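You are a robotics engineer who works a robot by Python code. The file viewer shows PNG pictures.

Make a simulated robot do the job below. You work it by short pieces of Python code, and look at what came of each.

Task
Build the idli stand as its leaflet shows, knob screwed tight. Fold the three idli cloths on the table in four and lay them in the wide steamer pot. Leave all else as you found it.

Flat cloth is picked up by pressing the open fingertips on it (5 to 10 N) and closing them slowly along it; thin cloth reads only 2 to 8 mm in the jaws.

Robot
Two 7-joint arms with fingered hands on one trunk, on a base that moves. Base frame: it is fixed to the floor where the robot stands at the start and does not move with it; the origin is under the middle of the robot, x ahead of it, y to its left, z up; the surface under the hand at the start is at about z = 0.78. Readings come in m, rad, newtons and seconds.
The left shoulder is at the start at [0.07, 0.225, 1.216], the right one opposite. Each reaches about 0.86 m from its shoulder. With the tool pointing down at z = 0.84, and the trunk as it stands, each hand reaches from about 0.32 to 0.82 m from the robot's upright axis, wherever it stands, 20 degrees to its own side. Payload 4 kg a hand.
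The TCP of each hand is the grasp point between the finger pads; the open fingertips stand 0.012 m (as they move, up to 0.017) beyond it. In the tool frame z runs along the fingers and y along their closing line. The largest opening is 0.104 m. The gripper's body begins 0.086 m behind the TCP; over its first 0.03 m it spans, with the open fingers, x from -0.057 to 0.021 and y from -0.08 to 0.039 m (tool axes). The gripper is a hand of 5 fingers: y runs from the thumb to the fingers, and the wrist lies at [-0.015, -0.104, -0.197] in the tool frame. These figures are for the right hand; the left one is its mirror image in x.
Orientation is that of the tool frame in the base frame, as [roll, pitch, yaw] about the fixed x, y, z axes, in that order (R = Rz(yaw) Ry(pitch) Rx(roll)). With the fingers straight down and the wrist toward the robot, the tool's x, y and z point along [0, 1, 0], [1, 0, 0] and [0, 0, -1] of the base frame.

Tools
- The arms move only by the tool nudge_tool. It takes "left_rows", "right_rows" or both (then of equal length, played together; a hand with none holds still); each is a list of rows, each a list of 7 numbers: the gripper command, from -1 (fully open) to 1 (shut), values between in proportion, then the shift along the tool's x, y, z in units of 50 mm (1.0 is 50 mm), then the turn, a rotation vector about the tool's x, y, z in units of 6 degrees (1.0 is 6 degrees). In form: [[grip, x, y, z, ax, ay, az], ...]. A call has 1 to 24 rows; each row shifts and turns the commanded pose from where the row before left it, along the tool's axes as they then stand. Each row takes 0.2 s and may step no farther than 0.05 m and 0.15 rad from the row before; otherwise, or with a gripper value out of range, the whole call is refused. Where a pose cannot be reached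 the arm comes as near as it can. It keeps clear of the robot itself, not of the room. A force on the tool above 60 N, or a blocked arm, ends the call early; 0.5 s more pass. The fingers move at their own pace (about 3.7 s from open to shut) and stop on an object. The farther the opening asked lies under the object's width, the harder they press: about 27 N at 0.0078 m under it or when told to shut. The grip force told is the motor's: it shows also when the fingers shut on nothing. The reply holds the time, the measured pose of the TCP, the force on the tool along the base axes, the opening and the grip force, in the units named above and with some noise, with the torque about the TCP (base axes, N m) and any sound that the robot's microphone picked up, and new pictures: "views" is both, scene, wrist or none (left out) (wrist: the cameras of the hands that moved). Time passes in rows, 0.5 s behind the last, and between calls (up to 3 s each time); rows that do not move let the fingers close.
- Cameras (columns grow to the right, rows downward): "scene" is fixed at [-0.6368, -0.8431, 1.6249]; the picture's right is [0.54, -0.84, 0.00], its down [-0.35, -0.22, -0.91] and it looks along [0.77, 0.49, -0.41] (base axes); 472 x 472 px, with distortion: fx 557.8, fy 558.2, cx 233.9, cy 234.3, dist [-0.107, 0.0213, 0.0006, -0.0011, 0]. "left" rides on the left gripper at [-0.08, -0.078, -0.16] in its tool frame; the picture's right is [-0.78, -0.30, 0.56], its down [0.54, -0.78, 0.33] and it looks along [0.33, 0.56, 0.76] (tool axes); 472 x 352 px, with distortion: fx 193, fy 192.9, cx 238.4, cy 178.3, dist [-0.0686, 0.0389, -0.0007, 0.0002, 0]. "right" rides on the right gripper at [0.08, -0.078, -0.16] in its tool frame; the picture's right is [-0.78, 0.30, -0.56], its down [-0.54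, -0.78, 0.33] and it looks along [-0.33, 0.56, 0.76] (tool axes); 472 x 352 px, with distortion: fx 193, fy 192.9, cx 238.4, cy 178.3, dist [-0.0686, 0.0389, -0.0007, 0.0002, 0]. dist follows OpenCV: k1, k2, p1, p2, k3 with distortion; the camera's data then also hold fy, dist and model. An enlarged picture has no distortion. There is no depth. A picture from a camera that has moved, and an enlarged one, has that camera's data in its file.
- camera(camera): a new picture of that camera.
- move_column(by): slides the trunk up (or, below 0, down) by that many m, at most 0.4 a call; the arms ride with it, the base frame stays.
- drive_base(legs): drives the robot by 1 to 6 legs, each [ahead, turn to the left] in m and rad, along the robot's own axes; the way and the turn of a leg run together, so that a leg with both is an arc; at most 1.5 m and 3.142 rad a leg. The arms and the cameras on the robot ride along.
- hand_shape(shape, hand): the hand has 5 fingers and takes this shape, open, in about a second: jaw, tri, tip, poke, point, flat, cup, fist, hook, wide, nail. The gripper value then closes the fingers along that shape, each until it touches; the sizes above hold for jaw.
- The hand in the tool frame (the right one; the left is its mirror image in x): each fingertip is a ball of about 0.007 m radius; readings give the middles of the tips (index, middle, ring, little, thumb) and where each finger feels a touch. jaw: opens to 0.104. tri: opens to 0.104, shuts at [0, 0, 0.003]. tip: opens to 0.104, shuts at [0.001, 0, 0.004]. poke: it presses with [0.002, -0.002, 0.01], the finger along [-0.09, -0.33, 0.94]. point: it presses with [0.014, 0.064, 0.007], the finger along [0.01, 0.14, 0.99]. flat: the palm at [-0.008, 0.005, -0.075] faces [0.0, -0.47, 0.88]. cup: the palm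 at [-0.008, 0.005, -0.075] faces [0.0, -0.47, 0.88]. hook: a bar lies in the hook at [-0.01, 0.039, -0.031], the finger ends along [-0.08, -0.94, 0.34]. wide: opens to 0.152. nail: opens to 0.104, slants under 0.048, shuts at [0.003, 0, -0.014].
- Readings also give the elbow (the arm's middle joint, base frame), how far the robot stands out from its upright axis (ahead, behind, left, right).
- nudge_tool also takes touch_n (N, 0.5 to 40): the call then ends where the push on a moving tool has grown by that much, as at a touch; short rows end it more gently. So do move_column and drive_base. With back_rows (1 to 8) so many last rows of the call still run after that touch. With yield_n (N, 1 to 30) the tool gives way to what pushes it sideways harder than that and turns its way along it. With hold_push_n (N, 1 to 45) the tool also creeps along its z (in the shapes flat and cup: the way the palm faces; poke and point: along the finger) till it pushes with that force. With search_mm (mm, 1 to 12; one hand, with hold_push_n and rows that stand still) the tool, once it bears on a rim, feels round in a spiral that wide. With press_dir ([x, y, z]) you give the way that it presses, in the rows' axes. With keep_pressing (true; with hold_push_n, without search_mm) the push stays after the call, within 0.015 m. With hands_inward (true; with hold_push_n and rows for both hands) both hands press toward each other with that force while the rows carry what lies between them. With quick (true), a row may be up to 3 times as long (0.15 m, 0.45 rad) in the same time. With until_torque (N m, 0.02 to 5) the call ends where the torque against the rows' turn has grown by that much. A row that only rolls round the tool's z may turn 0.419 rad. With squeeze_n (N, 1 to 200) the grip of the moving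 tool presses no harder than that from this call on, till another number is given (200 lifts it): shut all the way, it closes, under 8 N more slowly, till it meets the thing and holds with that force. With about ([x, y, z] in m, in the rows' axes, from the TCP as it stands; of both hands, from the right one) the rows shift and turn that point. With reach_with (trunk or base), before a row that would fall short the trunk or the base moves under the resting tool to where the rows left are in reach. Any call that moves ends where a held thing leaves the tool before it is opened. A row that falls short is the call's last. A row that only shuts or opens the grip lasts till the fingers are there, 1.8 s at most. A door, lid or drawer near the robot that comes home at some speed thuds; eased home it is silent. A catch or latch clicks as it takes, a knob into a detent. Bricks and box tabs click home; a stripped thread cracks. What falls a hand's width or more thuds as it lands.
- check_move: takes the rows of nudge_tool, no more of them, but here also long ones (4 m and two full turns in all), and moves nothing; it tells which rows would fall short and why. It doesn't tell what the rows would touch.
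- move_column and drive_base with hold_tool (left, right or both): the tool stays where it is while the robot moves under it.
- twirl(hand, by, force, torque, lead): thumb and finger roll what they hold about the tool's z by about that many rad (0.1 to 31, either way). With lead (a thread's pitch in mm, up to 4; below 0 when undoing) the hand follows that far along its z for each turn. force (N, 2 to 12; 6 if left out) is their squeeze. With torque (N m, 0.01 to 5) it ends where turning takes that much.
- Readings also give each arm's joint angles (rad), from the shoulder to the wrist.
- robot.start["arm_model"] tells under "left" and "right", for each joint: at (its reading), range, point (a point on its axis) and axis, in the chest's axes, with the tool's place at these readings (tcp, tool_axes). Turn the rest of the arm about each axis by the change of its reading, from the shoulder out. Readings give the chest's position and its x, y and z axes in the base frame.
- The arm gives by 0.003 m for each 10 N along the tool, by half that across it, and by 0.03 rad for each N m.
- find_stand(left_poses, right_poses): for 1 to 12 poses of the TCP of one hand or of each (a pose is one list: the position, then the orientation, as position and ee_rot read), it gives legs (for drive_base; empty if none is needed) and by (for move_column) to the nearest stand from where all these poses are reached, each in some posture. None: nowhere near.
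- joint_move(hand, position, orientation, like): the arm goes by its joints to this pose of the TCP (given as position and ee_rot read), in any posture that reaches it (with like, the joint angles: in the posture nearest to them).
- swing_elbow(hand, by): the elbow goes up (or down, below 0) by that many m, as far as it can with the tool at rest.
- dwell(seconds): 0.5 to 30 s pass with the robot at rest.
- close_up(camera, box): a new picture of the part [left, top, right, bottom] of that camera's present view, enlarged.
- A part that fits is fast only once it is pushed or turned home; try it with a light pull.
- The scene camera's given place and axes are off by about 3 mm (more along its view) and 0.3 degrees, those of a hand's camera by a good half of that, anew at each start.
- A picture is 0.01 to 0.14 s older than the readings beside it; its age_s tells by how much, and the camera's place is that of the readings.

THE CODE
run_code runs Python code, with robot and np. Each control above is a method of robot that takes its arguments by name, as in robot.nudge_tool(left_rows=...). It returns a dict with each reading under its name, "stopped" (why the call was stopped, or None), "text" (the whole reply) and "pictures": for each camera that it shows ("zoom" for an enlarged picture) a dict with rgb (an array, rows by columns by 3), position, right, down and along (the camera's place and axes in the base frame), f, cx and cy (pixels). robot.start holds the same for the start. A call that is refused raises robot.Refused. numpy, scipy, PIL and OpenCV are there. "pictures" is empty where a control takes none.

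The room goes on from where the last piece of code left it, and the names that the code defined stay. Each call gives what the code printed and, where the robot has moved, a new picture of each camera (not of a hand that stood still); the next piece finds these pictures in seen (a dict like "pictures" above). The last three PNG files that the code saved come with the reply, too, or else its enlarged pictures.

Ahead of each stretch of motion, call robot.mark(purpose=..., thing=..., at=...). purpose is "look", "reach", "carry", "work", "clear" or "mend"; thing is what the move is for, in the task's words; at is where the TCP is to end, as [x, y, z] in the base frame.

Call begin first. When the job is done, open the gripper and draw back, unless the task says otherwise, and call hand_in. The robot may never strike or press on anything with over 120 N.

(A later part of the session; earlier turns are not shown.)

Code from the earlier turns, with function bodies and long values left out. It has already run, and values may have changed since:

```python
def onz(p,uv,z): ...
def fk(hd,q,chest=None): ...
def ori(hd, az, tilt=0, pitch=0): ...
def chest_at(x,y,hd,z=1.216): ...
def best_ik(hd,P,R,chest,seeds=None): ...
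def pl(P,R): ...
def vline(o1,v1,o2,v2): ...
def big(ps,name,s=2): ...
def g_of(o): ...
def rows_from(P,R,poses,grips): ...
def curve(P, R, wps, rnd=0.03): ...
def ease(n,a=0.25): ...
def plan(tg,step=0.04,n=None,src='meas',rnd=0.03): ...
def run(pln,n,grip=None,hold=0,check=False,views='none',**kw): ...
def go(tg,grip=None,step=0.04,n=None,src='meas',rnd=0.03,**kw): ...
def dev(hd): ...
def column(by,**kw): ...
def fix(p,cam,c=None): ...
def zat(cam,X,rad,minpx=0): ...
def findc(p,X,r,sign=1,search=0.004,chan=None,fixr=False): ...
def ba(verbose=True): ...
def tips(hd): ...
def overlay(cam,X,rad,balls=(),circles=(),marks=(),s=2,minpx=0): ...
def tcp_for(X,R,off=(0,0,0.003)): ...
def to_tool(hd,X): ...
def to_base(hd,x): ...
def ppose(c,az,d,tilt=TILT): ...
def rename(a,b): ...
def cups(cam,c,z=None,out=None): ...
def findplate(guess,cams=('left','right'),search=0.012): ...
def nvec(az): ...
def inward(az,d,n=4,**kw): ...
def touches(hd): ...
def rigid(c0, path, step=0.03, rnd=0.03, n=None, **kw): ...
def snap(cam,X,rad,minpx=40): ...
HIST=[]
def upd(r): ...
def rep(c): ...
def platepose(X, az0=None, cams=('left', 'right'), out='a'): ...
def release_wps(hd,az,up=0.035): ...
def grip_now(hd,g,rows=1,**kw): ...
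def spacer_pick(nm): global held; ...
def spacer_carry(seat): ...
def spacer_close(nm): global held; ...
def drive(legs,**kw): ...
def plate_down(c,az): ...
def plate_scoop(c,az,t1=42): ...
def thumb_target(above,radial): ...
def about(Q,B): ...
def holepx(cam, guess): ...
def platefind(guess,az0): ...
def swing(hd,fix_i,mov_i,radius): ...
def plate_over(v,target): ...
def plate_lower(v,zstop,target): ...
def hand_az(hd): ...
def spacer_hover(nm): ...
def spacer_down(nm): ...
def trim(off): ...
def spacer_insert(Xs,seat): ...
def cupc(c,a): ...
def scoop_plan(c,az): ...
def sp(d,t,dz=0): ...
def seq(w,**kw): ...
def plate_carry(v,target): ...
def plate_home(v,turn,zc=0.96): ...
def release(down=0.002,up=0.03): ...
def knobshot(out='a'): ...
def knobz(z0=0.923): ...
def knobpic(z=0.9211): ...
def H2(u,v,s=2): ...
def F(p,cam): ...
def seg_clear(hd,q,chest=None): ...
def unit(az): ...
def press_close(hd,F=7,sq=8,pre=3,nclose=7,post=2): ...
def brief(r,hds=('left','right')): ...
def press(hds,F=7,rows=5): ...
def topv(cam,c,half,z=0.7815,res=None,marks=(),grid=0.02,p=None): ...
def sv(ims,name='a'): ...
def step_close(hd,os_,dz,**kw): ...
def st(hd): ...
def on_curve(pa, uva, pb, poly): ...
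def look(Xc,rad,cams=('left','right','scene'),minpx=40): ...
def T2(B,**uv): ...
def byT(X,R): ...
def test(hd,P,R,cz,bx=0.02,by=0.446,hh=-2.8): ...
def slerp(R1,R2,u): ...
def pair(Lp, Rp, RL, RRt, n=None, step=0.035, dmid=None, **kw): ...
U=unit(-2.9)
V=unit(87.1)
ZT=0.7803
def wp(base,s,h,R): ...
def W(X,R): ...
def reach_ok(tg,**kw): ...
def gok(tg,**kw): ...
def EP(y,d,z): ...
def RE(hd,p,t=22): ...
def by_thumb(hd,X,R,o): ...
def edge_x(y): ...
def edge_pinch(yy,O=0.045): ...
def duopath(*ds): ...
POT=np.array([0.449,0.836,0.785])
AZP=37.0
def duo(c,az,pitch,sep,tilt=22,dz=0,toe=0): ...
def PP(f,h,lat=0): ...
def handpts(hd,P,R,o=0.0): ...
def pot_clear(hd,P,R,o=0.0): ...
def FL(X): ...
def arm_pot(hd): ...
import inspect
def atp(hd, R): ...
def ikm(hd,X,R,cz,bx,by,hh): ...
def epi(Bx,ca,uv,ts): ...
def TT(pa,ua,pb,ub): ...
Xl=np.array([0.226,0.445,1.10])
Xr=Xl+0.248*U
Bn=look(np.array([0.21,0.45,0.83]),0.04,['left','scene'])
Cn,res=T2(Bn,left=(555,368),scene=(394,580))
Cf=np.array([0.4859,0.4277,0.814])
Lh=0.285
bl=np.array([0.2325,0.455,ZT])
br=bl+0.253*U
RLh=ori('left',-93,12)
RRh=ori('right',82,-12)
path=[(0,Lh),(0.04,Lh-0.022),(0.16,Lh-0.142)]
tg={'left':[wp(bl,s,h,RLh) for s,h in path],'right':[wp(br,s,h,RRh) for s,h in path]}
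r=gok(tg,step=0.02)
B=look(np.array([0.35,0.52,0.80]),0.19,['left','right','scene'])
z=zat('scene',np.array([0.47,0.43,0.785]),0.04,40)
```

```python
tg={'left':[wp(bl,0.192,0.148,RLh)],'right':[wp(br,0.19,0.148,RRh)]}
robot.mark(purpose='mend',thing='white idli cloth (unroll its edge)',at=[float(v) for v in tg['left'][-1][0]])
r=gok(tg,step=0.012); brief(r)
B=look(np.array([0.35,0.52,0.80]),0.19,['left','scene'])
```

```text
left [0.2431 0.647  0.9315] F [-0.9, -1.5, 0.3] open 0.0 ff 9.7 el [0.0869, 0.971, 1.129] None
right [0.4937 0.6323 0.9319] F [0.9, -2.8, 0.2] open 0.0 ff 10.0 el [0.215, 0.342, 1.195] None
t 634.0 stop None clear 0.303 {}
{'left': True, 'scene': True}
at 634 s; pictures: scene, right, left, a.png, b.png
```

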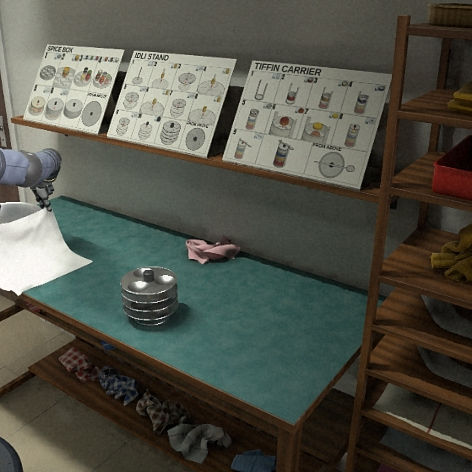

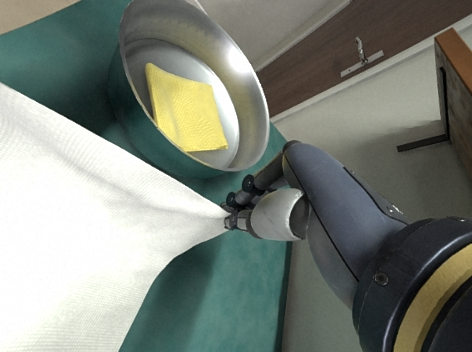

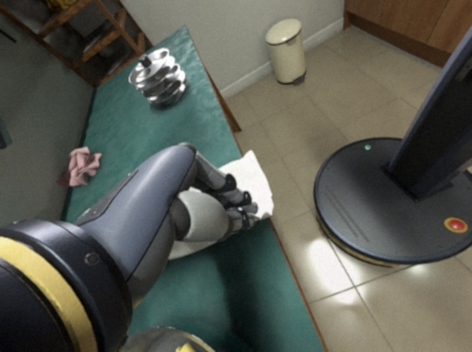

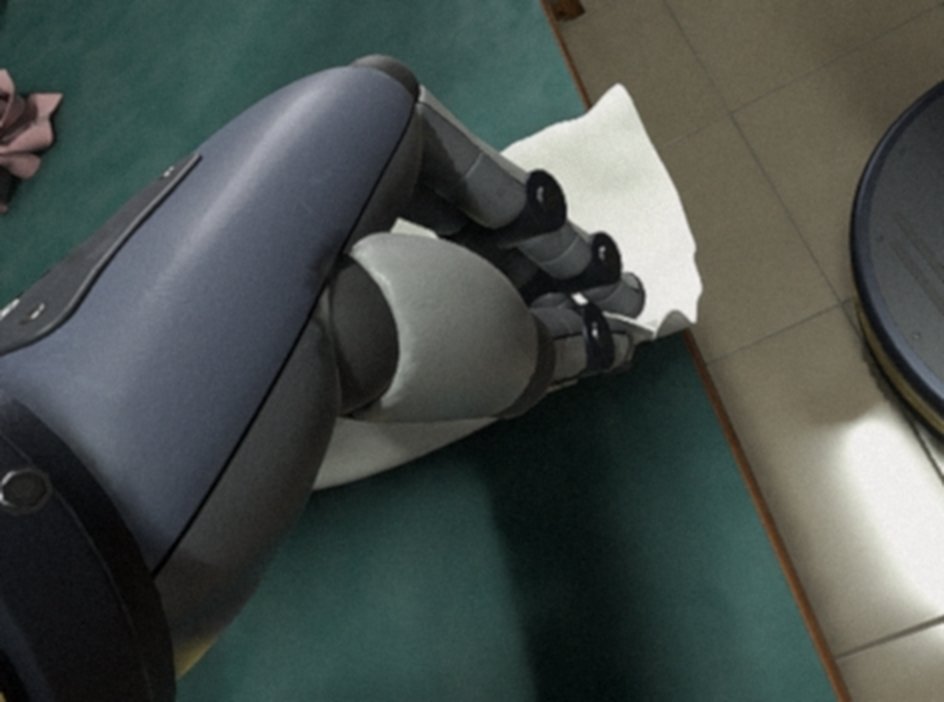

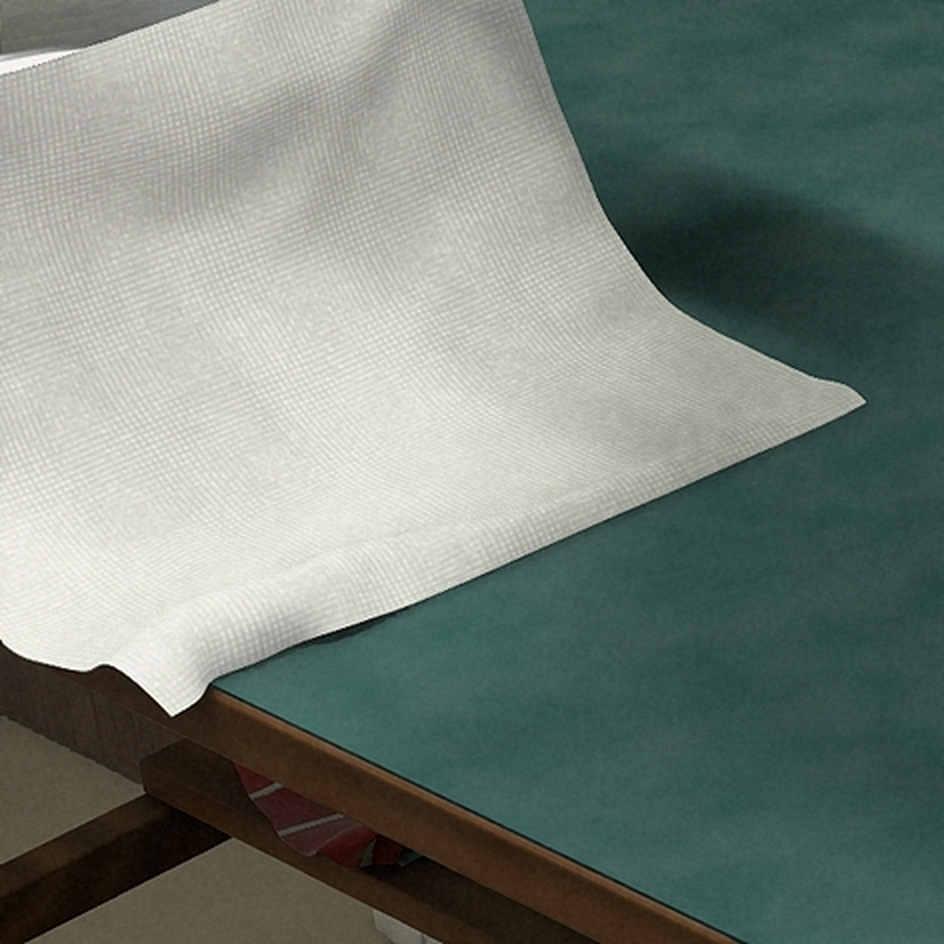

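```python
Cn,res=T2(B,left=(619,84),scene=(172,716)); print(Cn,res,edge_x(Cn[1]))
for uv in [(866,403),(700,478),(560,541),(420,602),(212,682)]:
    print(uv,onz(B['scene'],H2(*uv),0.7815))
for uv in [(668,300),(810,375)]: print('far side',onz(B['scene'],H2(*uv),0.7815))
for uv in [(660,160),(693,240)]: print('near side',onz(B['left'],H2(*uv),0.783))
for i in range(144,150):
    h=HIST[i]; print(i,h['left_position'],h['right_position'])
```

```text
[0.2085 0.4573 0.7839] [[-0.2, 0.0], [-0.4, 0.2]] 0.231715
(866, 403) [0.4929 0.4341 0.7815]
(700, 478) [0.4193 0.4411 0.7815]
(560, 541) [0.3606 0.4468 0.7815]
(420, 602) [0.3055 0.4533 0.7815]
(212, 682) [0.2325 0.4683 0.7815]
far side [0.5136 0.5606 0.7815]
far side [0.4979 0.4681 0.7815]
near side [0.209  0.5175 0.783 ]
near side [0.2141 0.569  0.783 ]
144 [0.2317, 0.5494, 0.893] [0.493, 0.535, 0.9103]
145 [0.2256, 0.489, 0.8539] [0.4869, 0.4626, 0.8734]
146 [0.2239, 0.4491, 0.8033] [0.482, 0.4046, 0.8037]
147 [0.2188, 0.421, 0.8017] [0.4835, 0.4108, 0.8006]
148 [0.2198, 0.4176, 0.8024] [0.4837, 0.4063, 0.8016]
149 [0.1999, 0.4312, 0.8776] [0.4596, 0.3497, 0.8786]
at 634 s; pictures: none, as the robot has not moved
```

```python
Tl=np.array([0.2265,0.476,0.802]); Tr=np.array([0.479,0.453,0.802])
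RLp=ori('left',-93,5,-15); RRp=ori('right',74,-15,20)
def arcw(T,R0_,R1_):
    return [W(T+0.115*V+[0,0,0.112],slerp(R0_,R1_,0.25)),W(T+0.058*V+[0,0,0.09],slerp(R0_,R1_,0.6)),W(T+0.018*V+[0,0,0.045],slerp(R0_,R1_,0.9)),W(T,R1_)]
tg={'left':arcw(Tl,RLh,RLp),'right':arcw(Tr,RRh,RRp)}
robot.mark(purpose='work',thing='white idli cloth (first fold)',at=[float(v) for v in Tl])
r=gok(tg,step=0.022); brief(r)
B=look(np.array([0.35,0.52,0.79]),0.18,['left','right','scene'])
```

```text
left [0.226  0.4752 0.8044] F [-2.7, -0.5, 0.2] open 0.0 ff 10.1 el [0.128, 0.8, 1.072] None
right [0.4773 0.4518 0.8036] F [-1.5, -1.3, 0.8] open 0.0 ff 10.4 el [0.127, 0.225, 1.084] None
t 637.5 stop None clear 0.108 {}
{'left': True, 'right': True, 'scene': True}
at 638 s; pictures: scene, right, left, a.png, b.png
```

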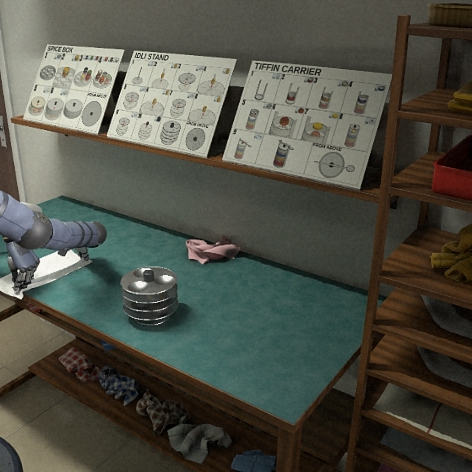

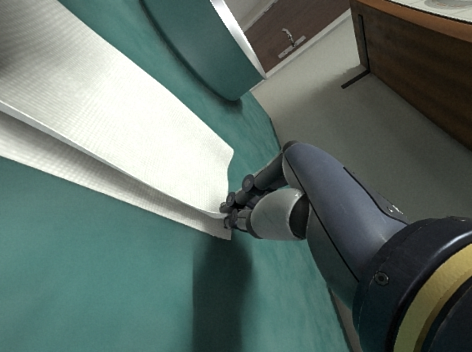

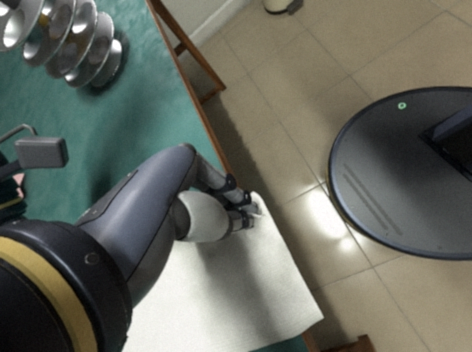

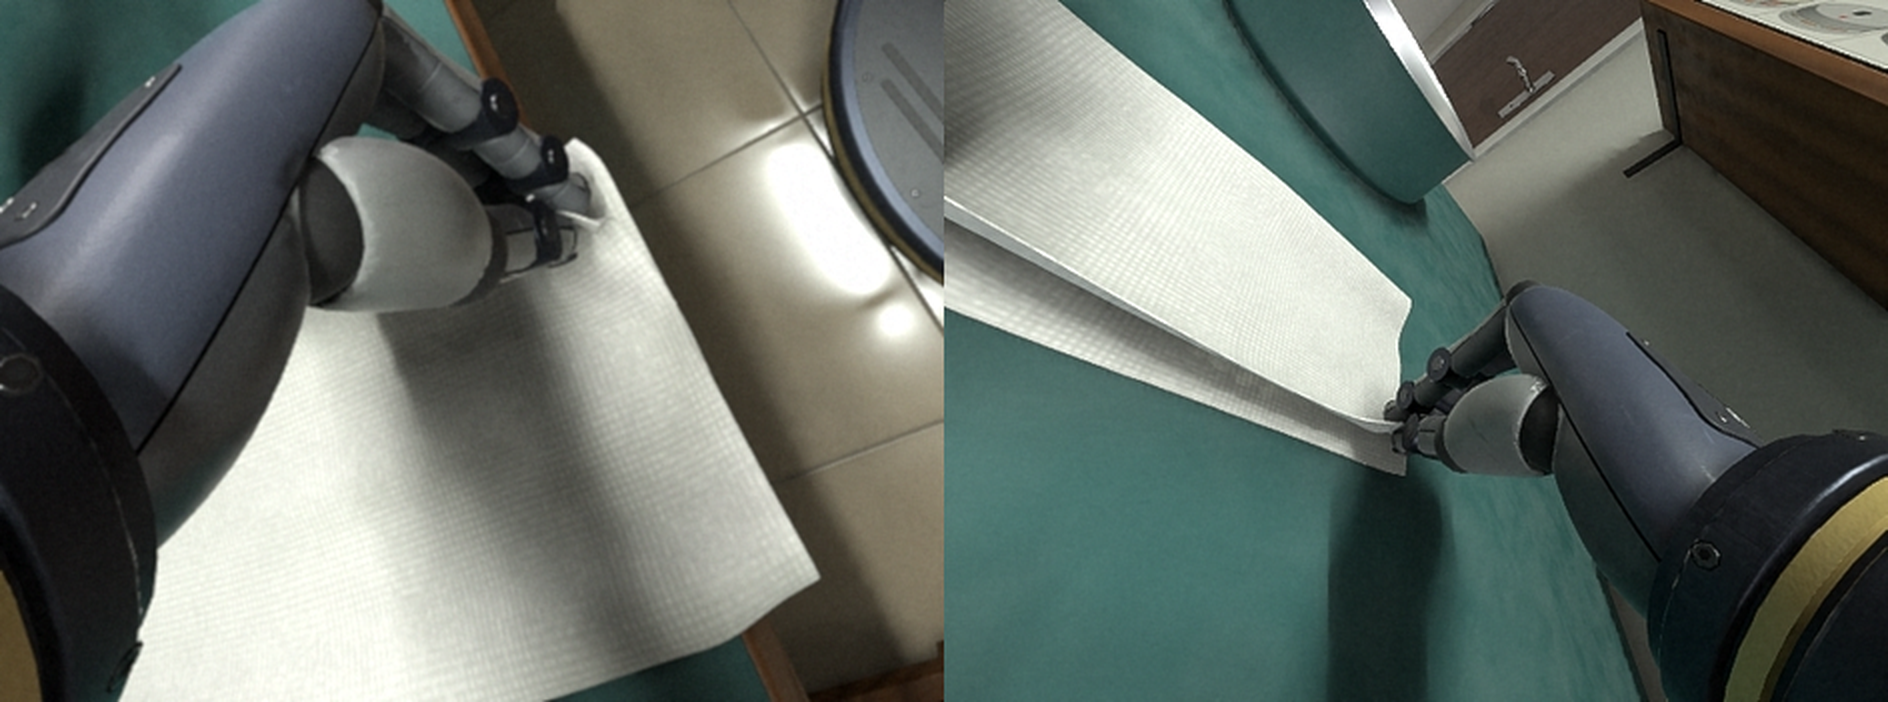

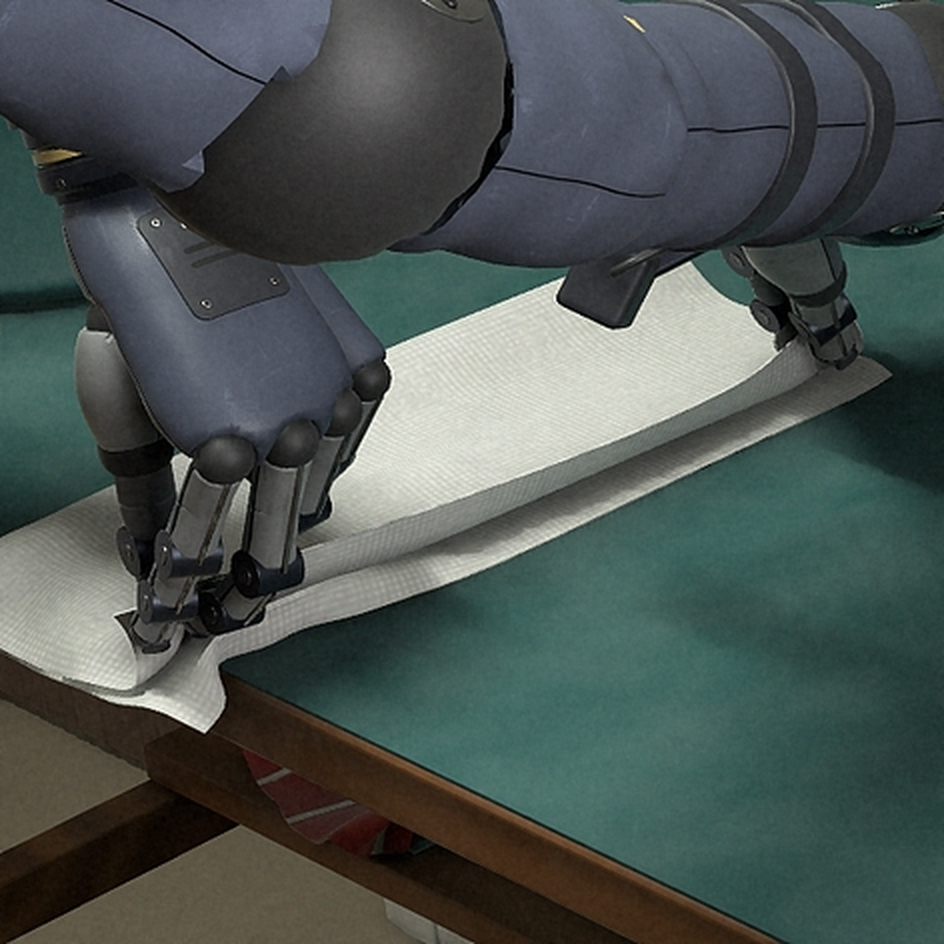

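```python
robot.mark(purpose='clear',thing='white idli cloth (folded once)',at=[0.20,0.49,0.88])
r=go({'left':[W(Tl-0.004*V,RLp)],'right':[W(Tr-0.004*V,RRp)]},n=6,grip={'left':g_of(0.03),'right':g_of(0.03)})
tg={'left':[W(Tl-0.014*V+[0,0,0.035],RLp),W([0.195,0.495,0.88],ori('left',-65,5,12))],'right':[W(Tr-0.02*V+[0,0,0.035],RRp),W([0.41,0.41,0.885],ori('right',48,0,18))]}
r=gok(tg,step=0.03); brief(r)
B=look(np.array([0.35,0.52,0.79]),0.18,['left','right','scene'])
```

```text
left [0.1957 0.4954 0.8838] F [-1.5, -0.7, -0.8] open 0.0304 ff 0.1 el [0.031, 0.918, 1.047] None
right [0.4088 0.4089 0.8881] F [1.0, -0.8, 0.1] open 0.029 ff 0.0 el [0.104, 0.09, 1.173] None
t 643.0 stop None clear 0.136 {}
{'left': True, 'right': True, 'scene': True}
at 643 s; pictures: scene, right, left, a.png, b.png
```

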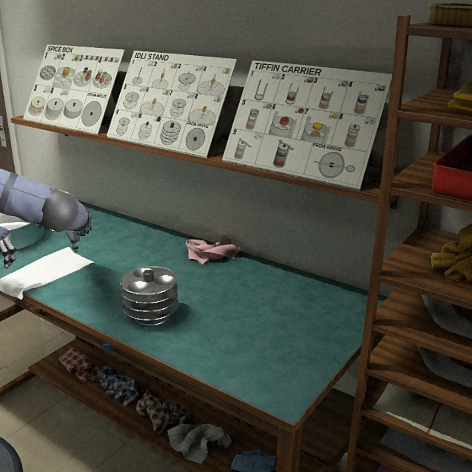

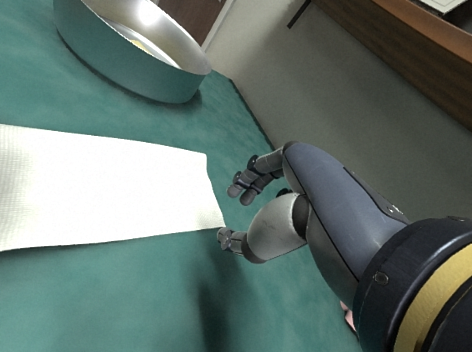

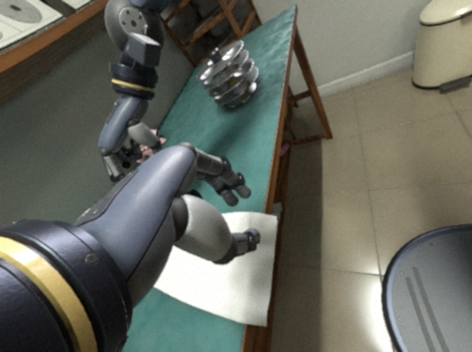

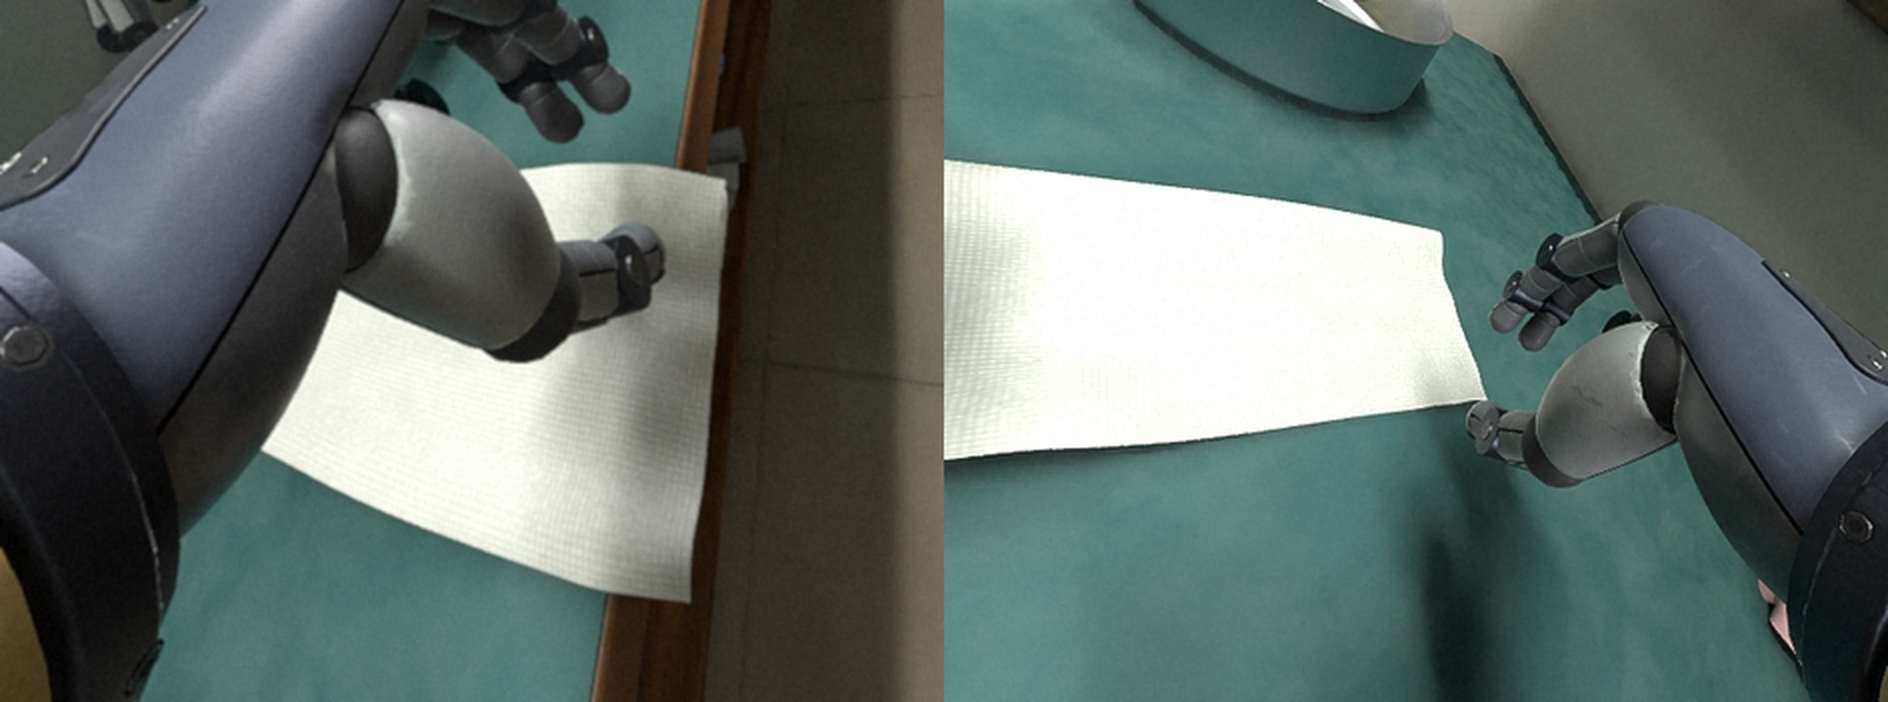

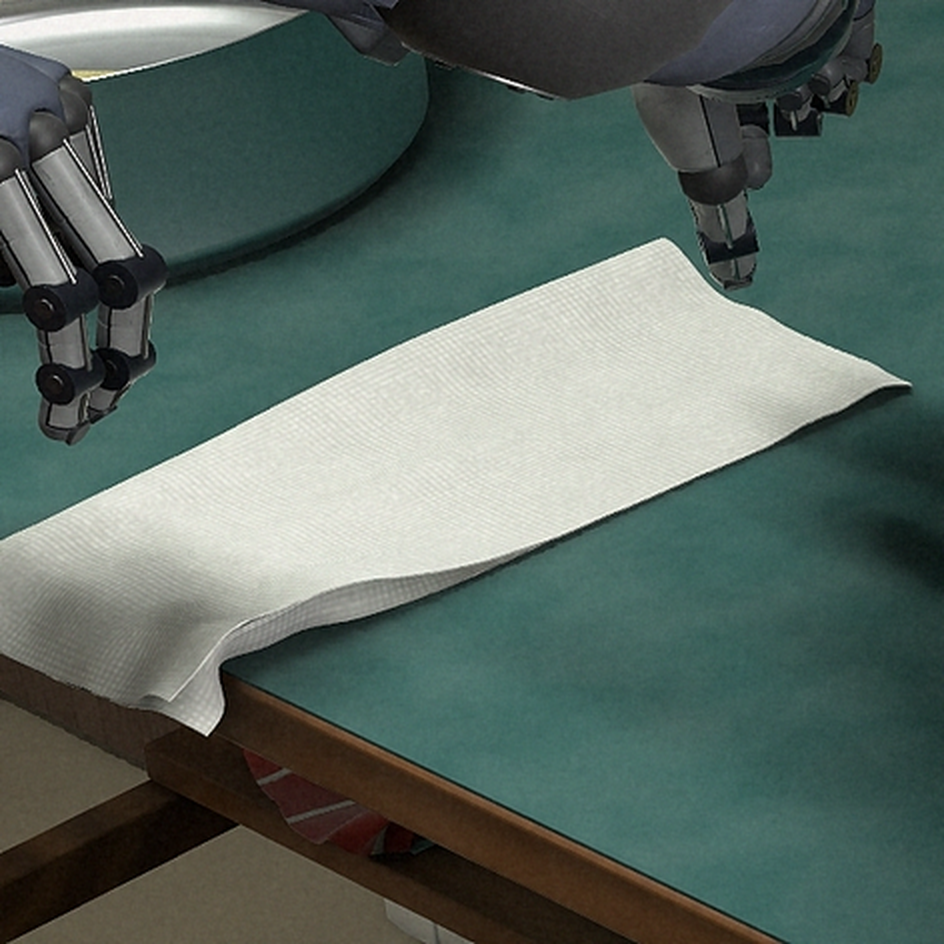

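```python
print('open corner',T2(B,left=(727,180),scene=(168,700)))
for uv in [(690,602),(700,500),(715,350),(727,185)]:
    for z in (0.785,0.778): 
        X=onz(B['left'],H2(*uv),z); print(uv,X.round(4),'over %.3f'%(edge_x(X[1])-X[0]))
print('table edge',onz(B['left'],H2(608,597),0.7803),onz(B['left'],H2(674,168),0.7803))
print('far',onz(B['scene'],H2(912,386),0.783),onz(B['scene'],H2(665,238),0.79))
```

```text
open corner (array([0.2047, 0.4564, 0.7859]), [[-0.4, -0.2], [-0.4, 0.4]])
(690, 602) [0.2073 0.591  0.785 ] over 0.031
(690, 602) [0.2106 0.5916 0.778 ] over 0.028
(700, 500) [0.2064 0.5648 0.785 ] over 0.031
(700, 500) [0.2098 0.5647 0.778 ] over 0.027
(715, 350) [0.2048 0.5197 0.785 ] over 0.030
(715, 350) [0.2081 0.5183 0.778 ] over 0.027
(727, 185) [0.2046 0.4583 0.785 ] over 0.027
(727, 185) [0.2079 0.4552 0.778 ] over 0.024
table edge [0.2384 0.596  0.7803] [0.2318 0.4468 0.7803]
far [0.4898 0.421  0.783 ] [0.517  0.5751 0.79  ]
at 643 s; pictures: none, as the robot has not moved
```

```python
yy={'left':0.573,'right':0.477}
def prepose(hd,d,z,p=55): return (by_thumb(hd,EP(yy[hd],d,z),RE(hd,p),0.045),RE(hd,p))
tg={'left':[(np.array([0.175,0.575,0.86]),ori('left',-25,18,35)),prepose('left',-0.062,0.785,52),prepose('left',-0.048,0.757)],
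    'right':[(np.array([0.26,0.44,0.875]),ori('right',15,18,35)),prepose('right',-0.062,0.79,52),prepose('right',-0.048,0.757)]}
def mutual(pln,o=0.045):
    out=[]
    for (Pa,Ra),(Pb,Rb) in zip(pln['left'][2],pln['right'][2]):
        A,ra=handpts('left',Pa,Ra,o); Bq,rb=handpts('right',Pb,Rb,o)
        out.append((np.linalg.norm(A[:,None]-Bq[None],axis=2)-ra[:,None]-rb[None]).min())
    return np.round(out,3)
def lowest(pln,hd,o=0.045):
    out=[]
    for P,R in pln[hd][2]:
        A,ra=handpts(hd,P,R,o); m=A[:,0]+ra>edge_x(A[:,1])-0.03
        out.append((A[m,2]-ra[m]).min() if m.any() else 9)
    return np.round(out,3)
pln,n=plan(tg,0.035); print(n,mutual(pln)); print(lowest(pln,'left')); print(lowest(pln,'right')); print(reach_ok(tg,step=0.035))
```

```text
16 [0.099 0.096 0.093 0.094 0.099 0.108 0.11  0.107 0.104 0.093 0.079 0.061 0.033 0.02  0.02  0.02 ]
[0.876 0.875 0.874 0.873 0.871 0.869 0.867 0.865 0.861 0.854 0.845 0.835 0.827 0.817 0.803 0.795]
[0.866 0.864 0.862 0.859 0.856 0.853 0.85  0.847 0.839 0.825 0.811 0.839 0.828 0.815 0.802 0.795]
True
at 643 s; pictures: scene
```

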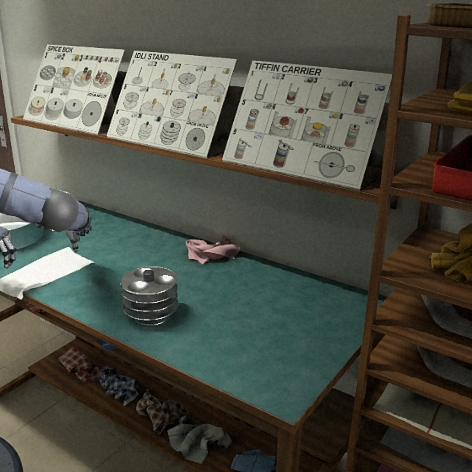

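```python
robot.mark(purpose='reach',thing='white idli cloth (short end)',at=[0.235,0.525,0.79])
r=go(tg,grip={'left':g_of(0.047),'right':g_of(0.047)},step=0.035); brief(r)
B=look(np.array([0.225,0.525,0.785]),0.085,['left','right','scene'])
```

```text
left [0.2047 0.5753 0.7835] F [0.1, 0.4, -0.9] open 0.0449 ff 0.1 el [-0.205, 0.782, 1.002] None
right [0.201  0.4786 0.784 ] F [-0.1, -1.6, -0.5] open 0.0446 ff 0.1 el [-0.222, 0.318, 1.009] None
t 646.7 stop None clear 0.364 {}
{'left': True, 'right': True, 'scene': True}
at 647 s; pictures: scene, right, left, a.png, b.png
```

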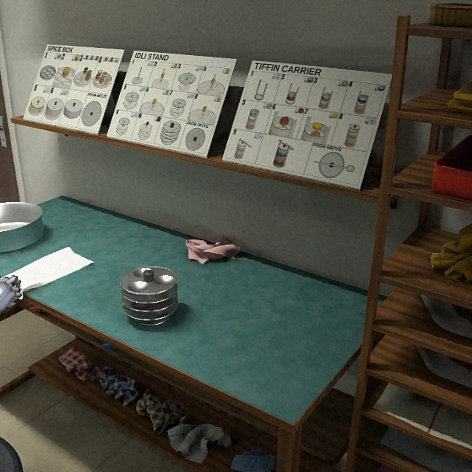

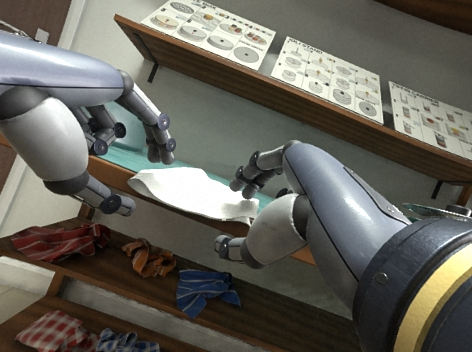

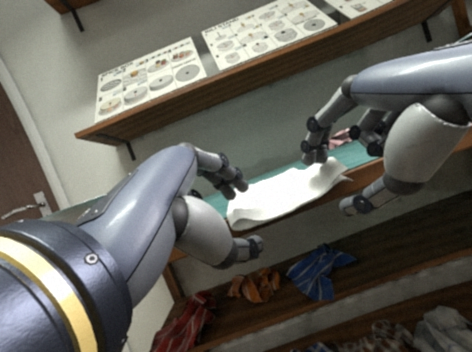

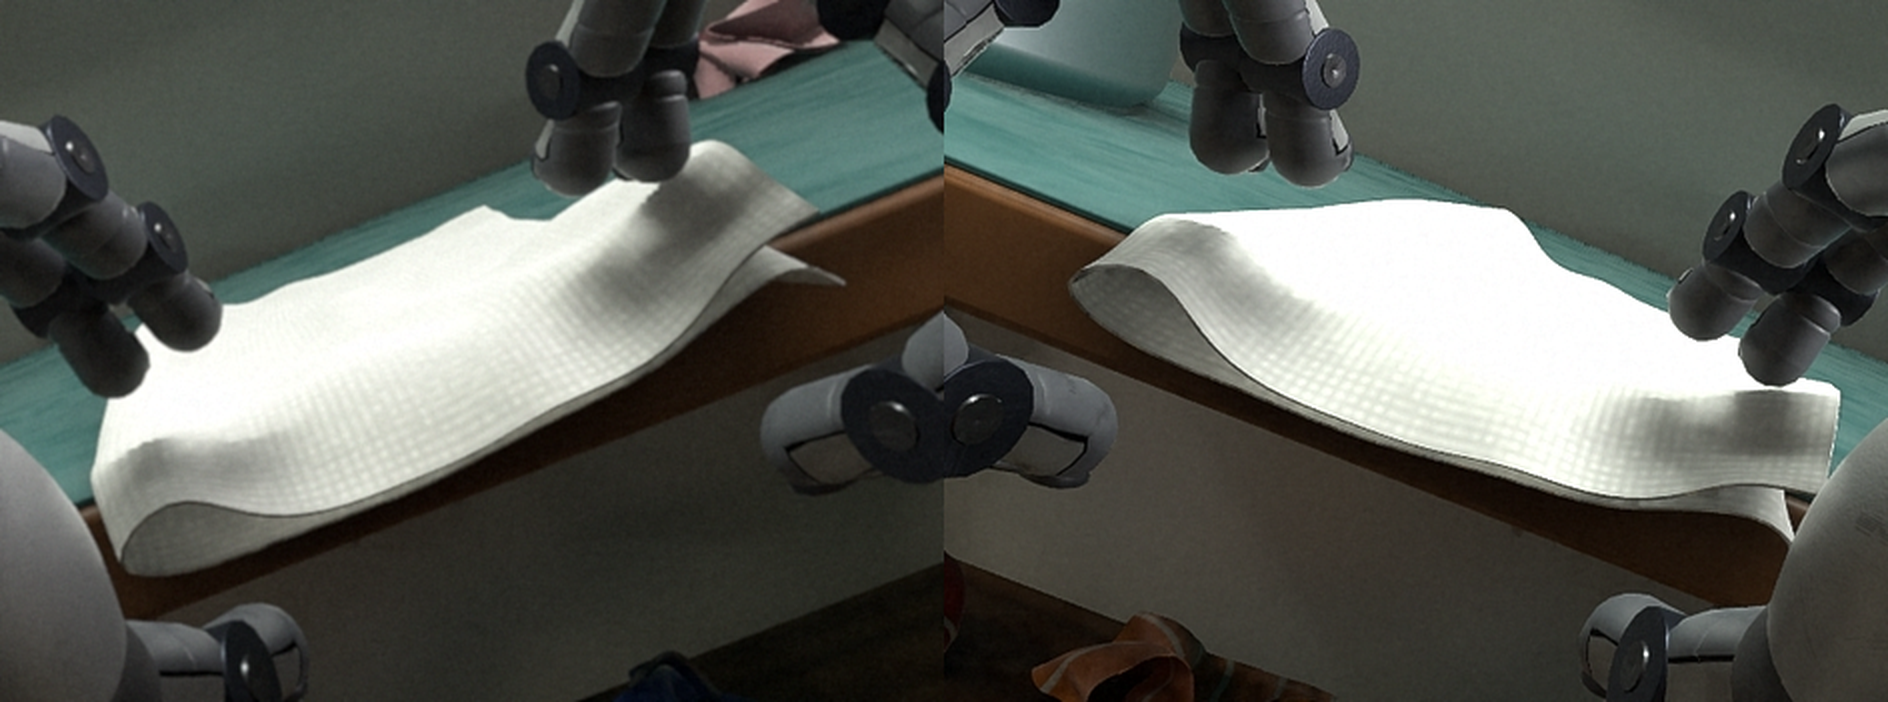

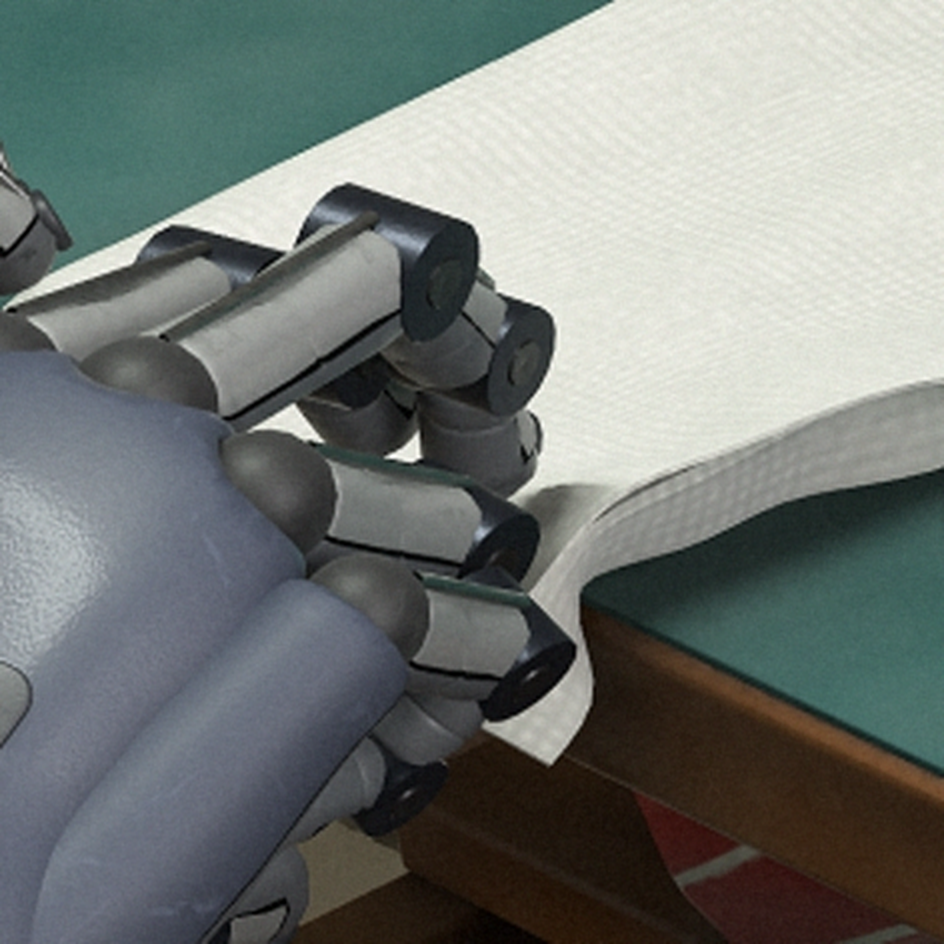

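```python
lowL=[H2(*p) for p in [(125,565),(160,576),(220,567),(300,540),(400,496),(500,448),(600,395),(680,345),(740,300),(775,281),(810,283),(845,286)]]
zs=[]
for uv in [(150,315),(220,360),(300,400),(500,467),(680,509),(780,513),(820,522)]:
    X,e=on_curve(B['right'],H2(*uv),B['left'],lowL); print(uv,X.round(4),e); zs.append(X[2])
if min(zs)>0.768:
    robot.mark(purpose='work',thing='white idli cloth (pinch the short end)',at=[0.235,0.525,0.796])
    r=edge_pinch(yy); brief(r)
    B=look(np.array([0.235,0.525,0.79]),0.085,['left','right','scene'])
```

```text
(150, 315) [0.1018 0.5405 0.7984] 0.1
(220, 360) [0.1344 0.5456 0.7879] 0.0
(300, 400) [0.1918 0.5517 0.7703] 0.3
(500, 467) [0.1969 0.5192 0.77  ] 2.9
(680, 509) [0.1436 0.4934 0.7879] 0.9
(780, 513) [0.1944 0.4736 0.7799] 0.6
(820, 522) [0.2146 0.4627 0.7763] 3.8
left [0.2382 0.5735 0.7965] F [-1.0, -1.1, -1.7] open 0.0 ff 9.8 el [-0.21, 0.777, 1.003] None
right [0.2335 0.4762 0.7961] F [1.1, -1.1, 1.2] open 0.0 ff 10.3 el [-0.227, 0.315, 1.012] None
t 650.8 stop None clear 0.325 {'left_mean force': [-0.87, -1.12, -2.11], 'right_mean force': [0.89, -1.57, 1.01]}
{'left': True, 'right': True, 'scene': True}
at 651 s; pictures: scene, right, left, a.png, b.png
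```

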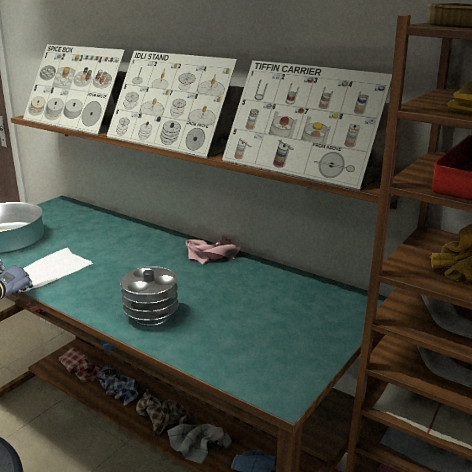

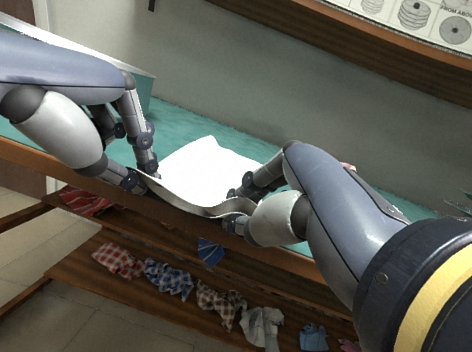

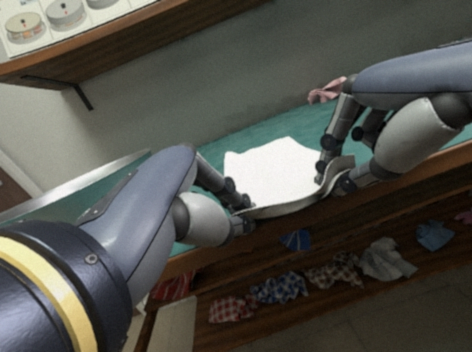

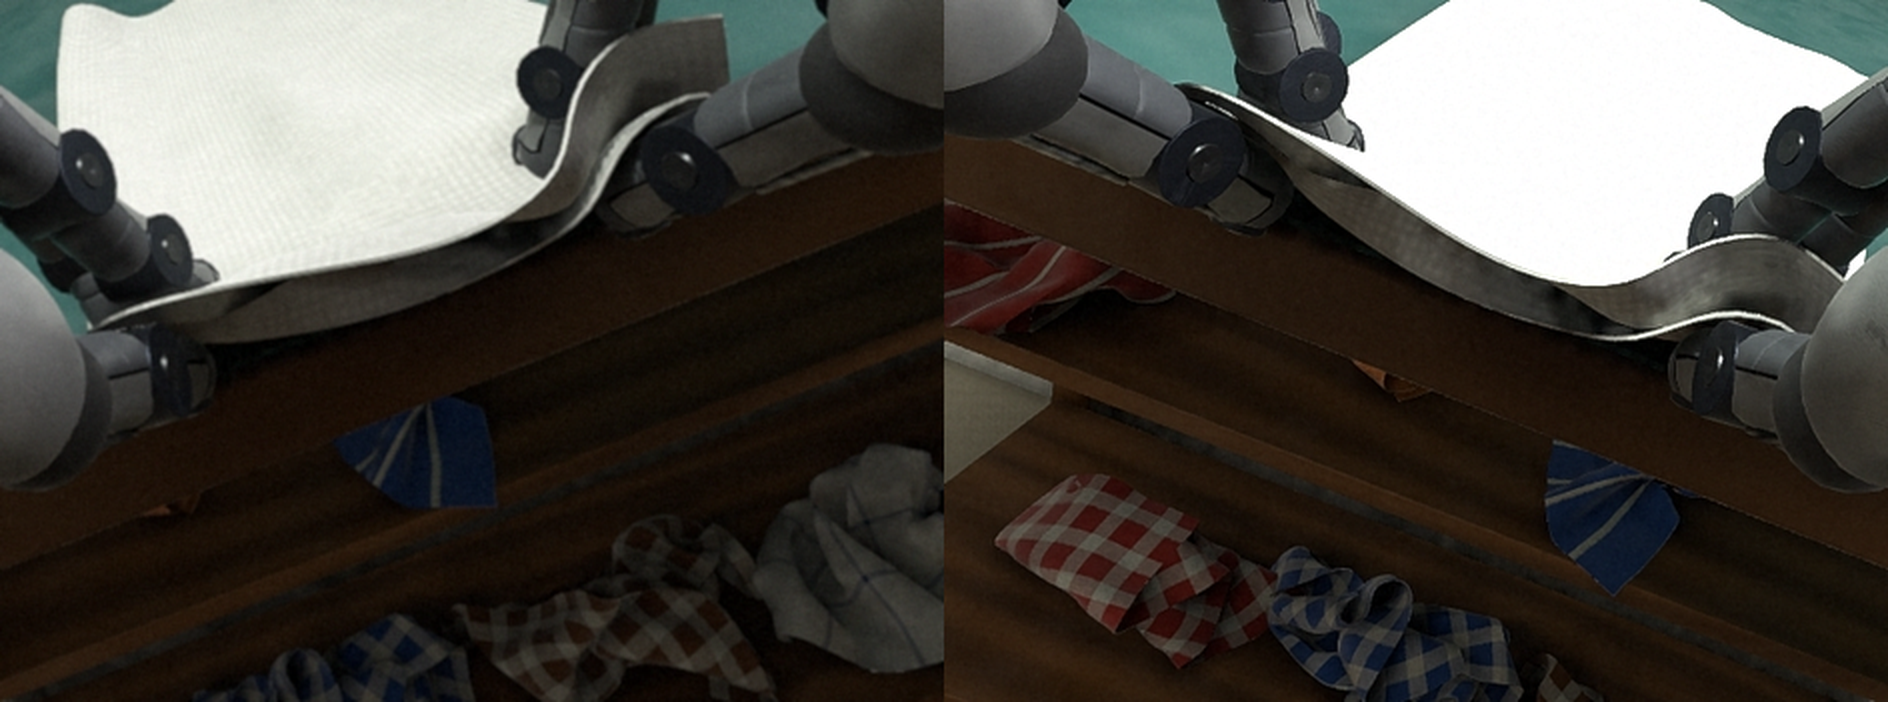

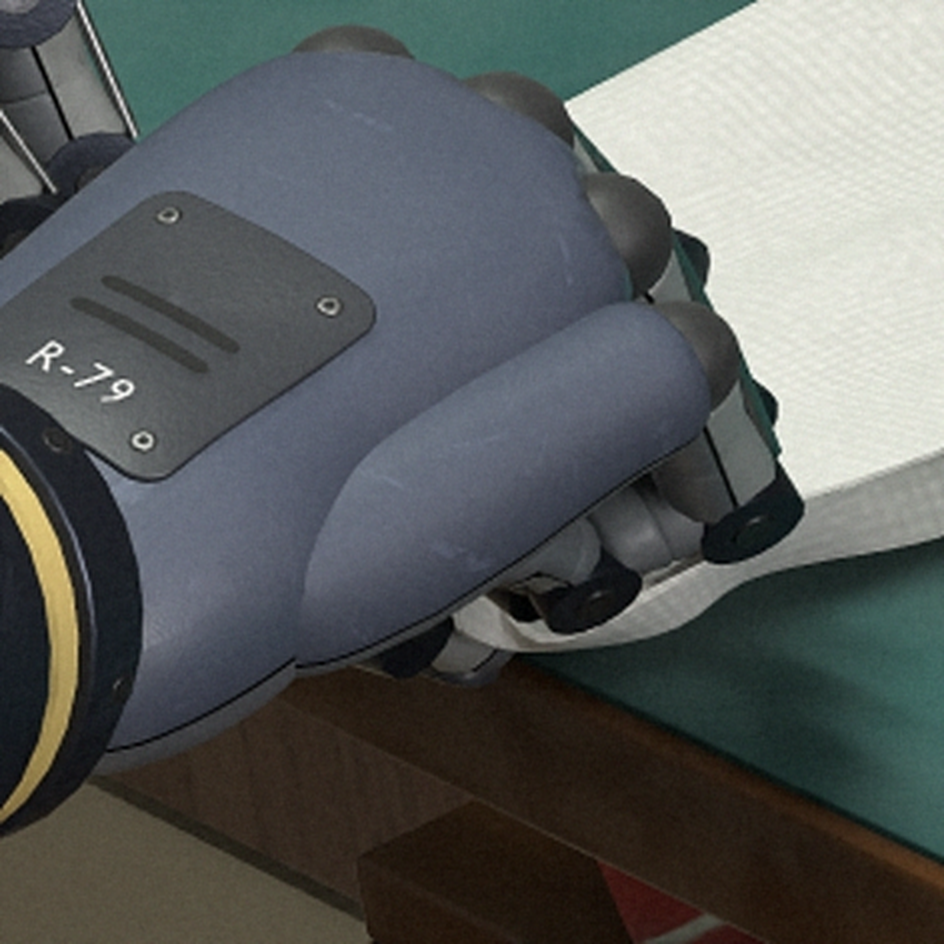

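```python
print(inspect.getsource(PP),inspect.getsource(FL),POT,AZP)
SEP=0.099; Ls=0.265; f0=0.062
ch=chest_at(-0.051,0.579,np.degrees(0.624),1.313)
for d in [duo(PP(f0+0.008,Ls+0.04),AZP,10,SEP,16,toe=8),duo(PP(f0-0.15,Ls-0.128),AZP,8,SEP,15,toe=11),duo(PP(0.038,0.044),AZP,0,SEP,11,toe=14)]:
    for hd in d:
        q,e,m=best_ik(hd,d[hd][0],d[hd][1],ch); print(hd,round(e,4),round(m,2),q.round(2),fk(hd,q,ch)[2][3].round(2))
tg=duopath(duo([0.26,0.523,0.86],-3,30,SEP),duo([0.39,0.51,1.04],-3,18,SEP),duo([0.445,0.475,1.17],-1,12,SEP,19,toe=4))
robot.mark(purpose='carry',thing='white idli cloth (to the steamer pot)',at=[0.445,0.475,1.17])
r=gok(tg,step=0.035); brief(r)
B=look(np.array([0.445,0.475,1.03]),0.16,['left','right','scene'])
```

```text
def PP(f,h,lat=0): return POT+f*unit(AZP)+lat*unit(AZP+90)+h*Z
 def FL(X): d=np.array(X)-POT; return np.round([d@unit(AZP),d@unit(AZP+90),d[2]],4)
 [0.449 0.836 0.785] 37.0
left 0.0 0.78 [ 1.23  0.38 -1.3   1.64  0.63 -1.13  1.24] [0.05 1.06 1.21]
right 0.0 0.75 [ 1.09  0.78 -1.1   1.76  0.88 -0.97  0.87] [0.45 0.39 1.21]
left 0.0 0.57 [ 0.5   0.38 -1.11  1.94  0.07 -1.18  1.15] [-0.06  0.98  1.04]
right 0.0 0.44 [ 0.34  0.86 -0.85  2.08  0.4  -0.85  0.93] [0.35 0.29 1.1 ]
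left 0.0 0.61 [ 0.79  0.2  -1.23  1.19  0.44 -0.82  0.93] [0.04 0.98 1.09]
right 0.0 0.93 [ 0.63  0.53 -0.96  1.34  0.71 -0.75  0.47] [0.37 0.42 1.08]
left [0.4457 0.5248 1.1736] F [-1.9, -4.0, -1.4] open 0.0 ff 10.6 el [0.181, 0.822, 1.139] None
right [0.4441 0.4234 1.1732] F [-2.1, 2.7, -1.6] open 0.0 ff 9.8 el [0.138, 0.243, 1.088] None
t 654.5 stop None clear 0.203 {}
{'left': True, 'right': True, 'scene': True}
at 657 s; pictures: scene, right, left, a.png, b.png
```

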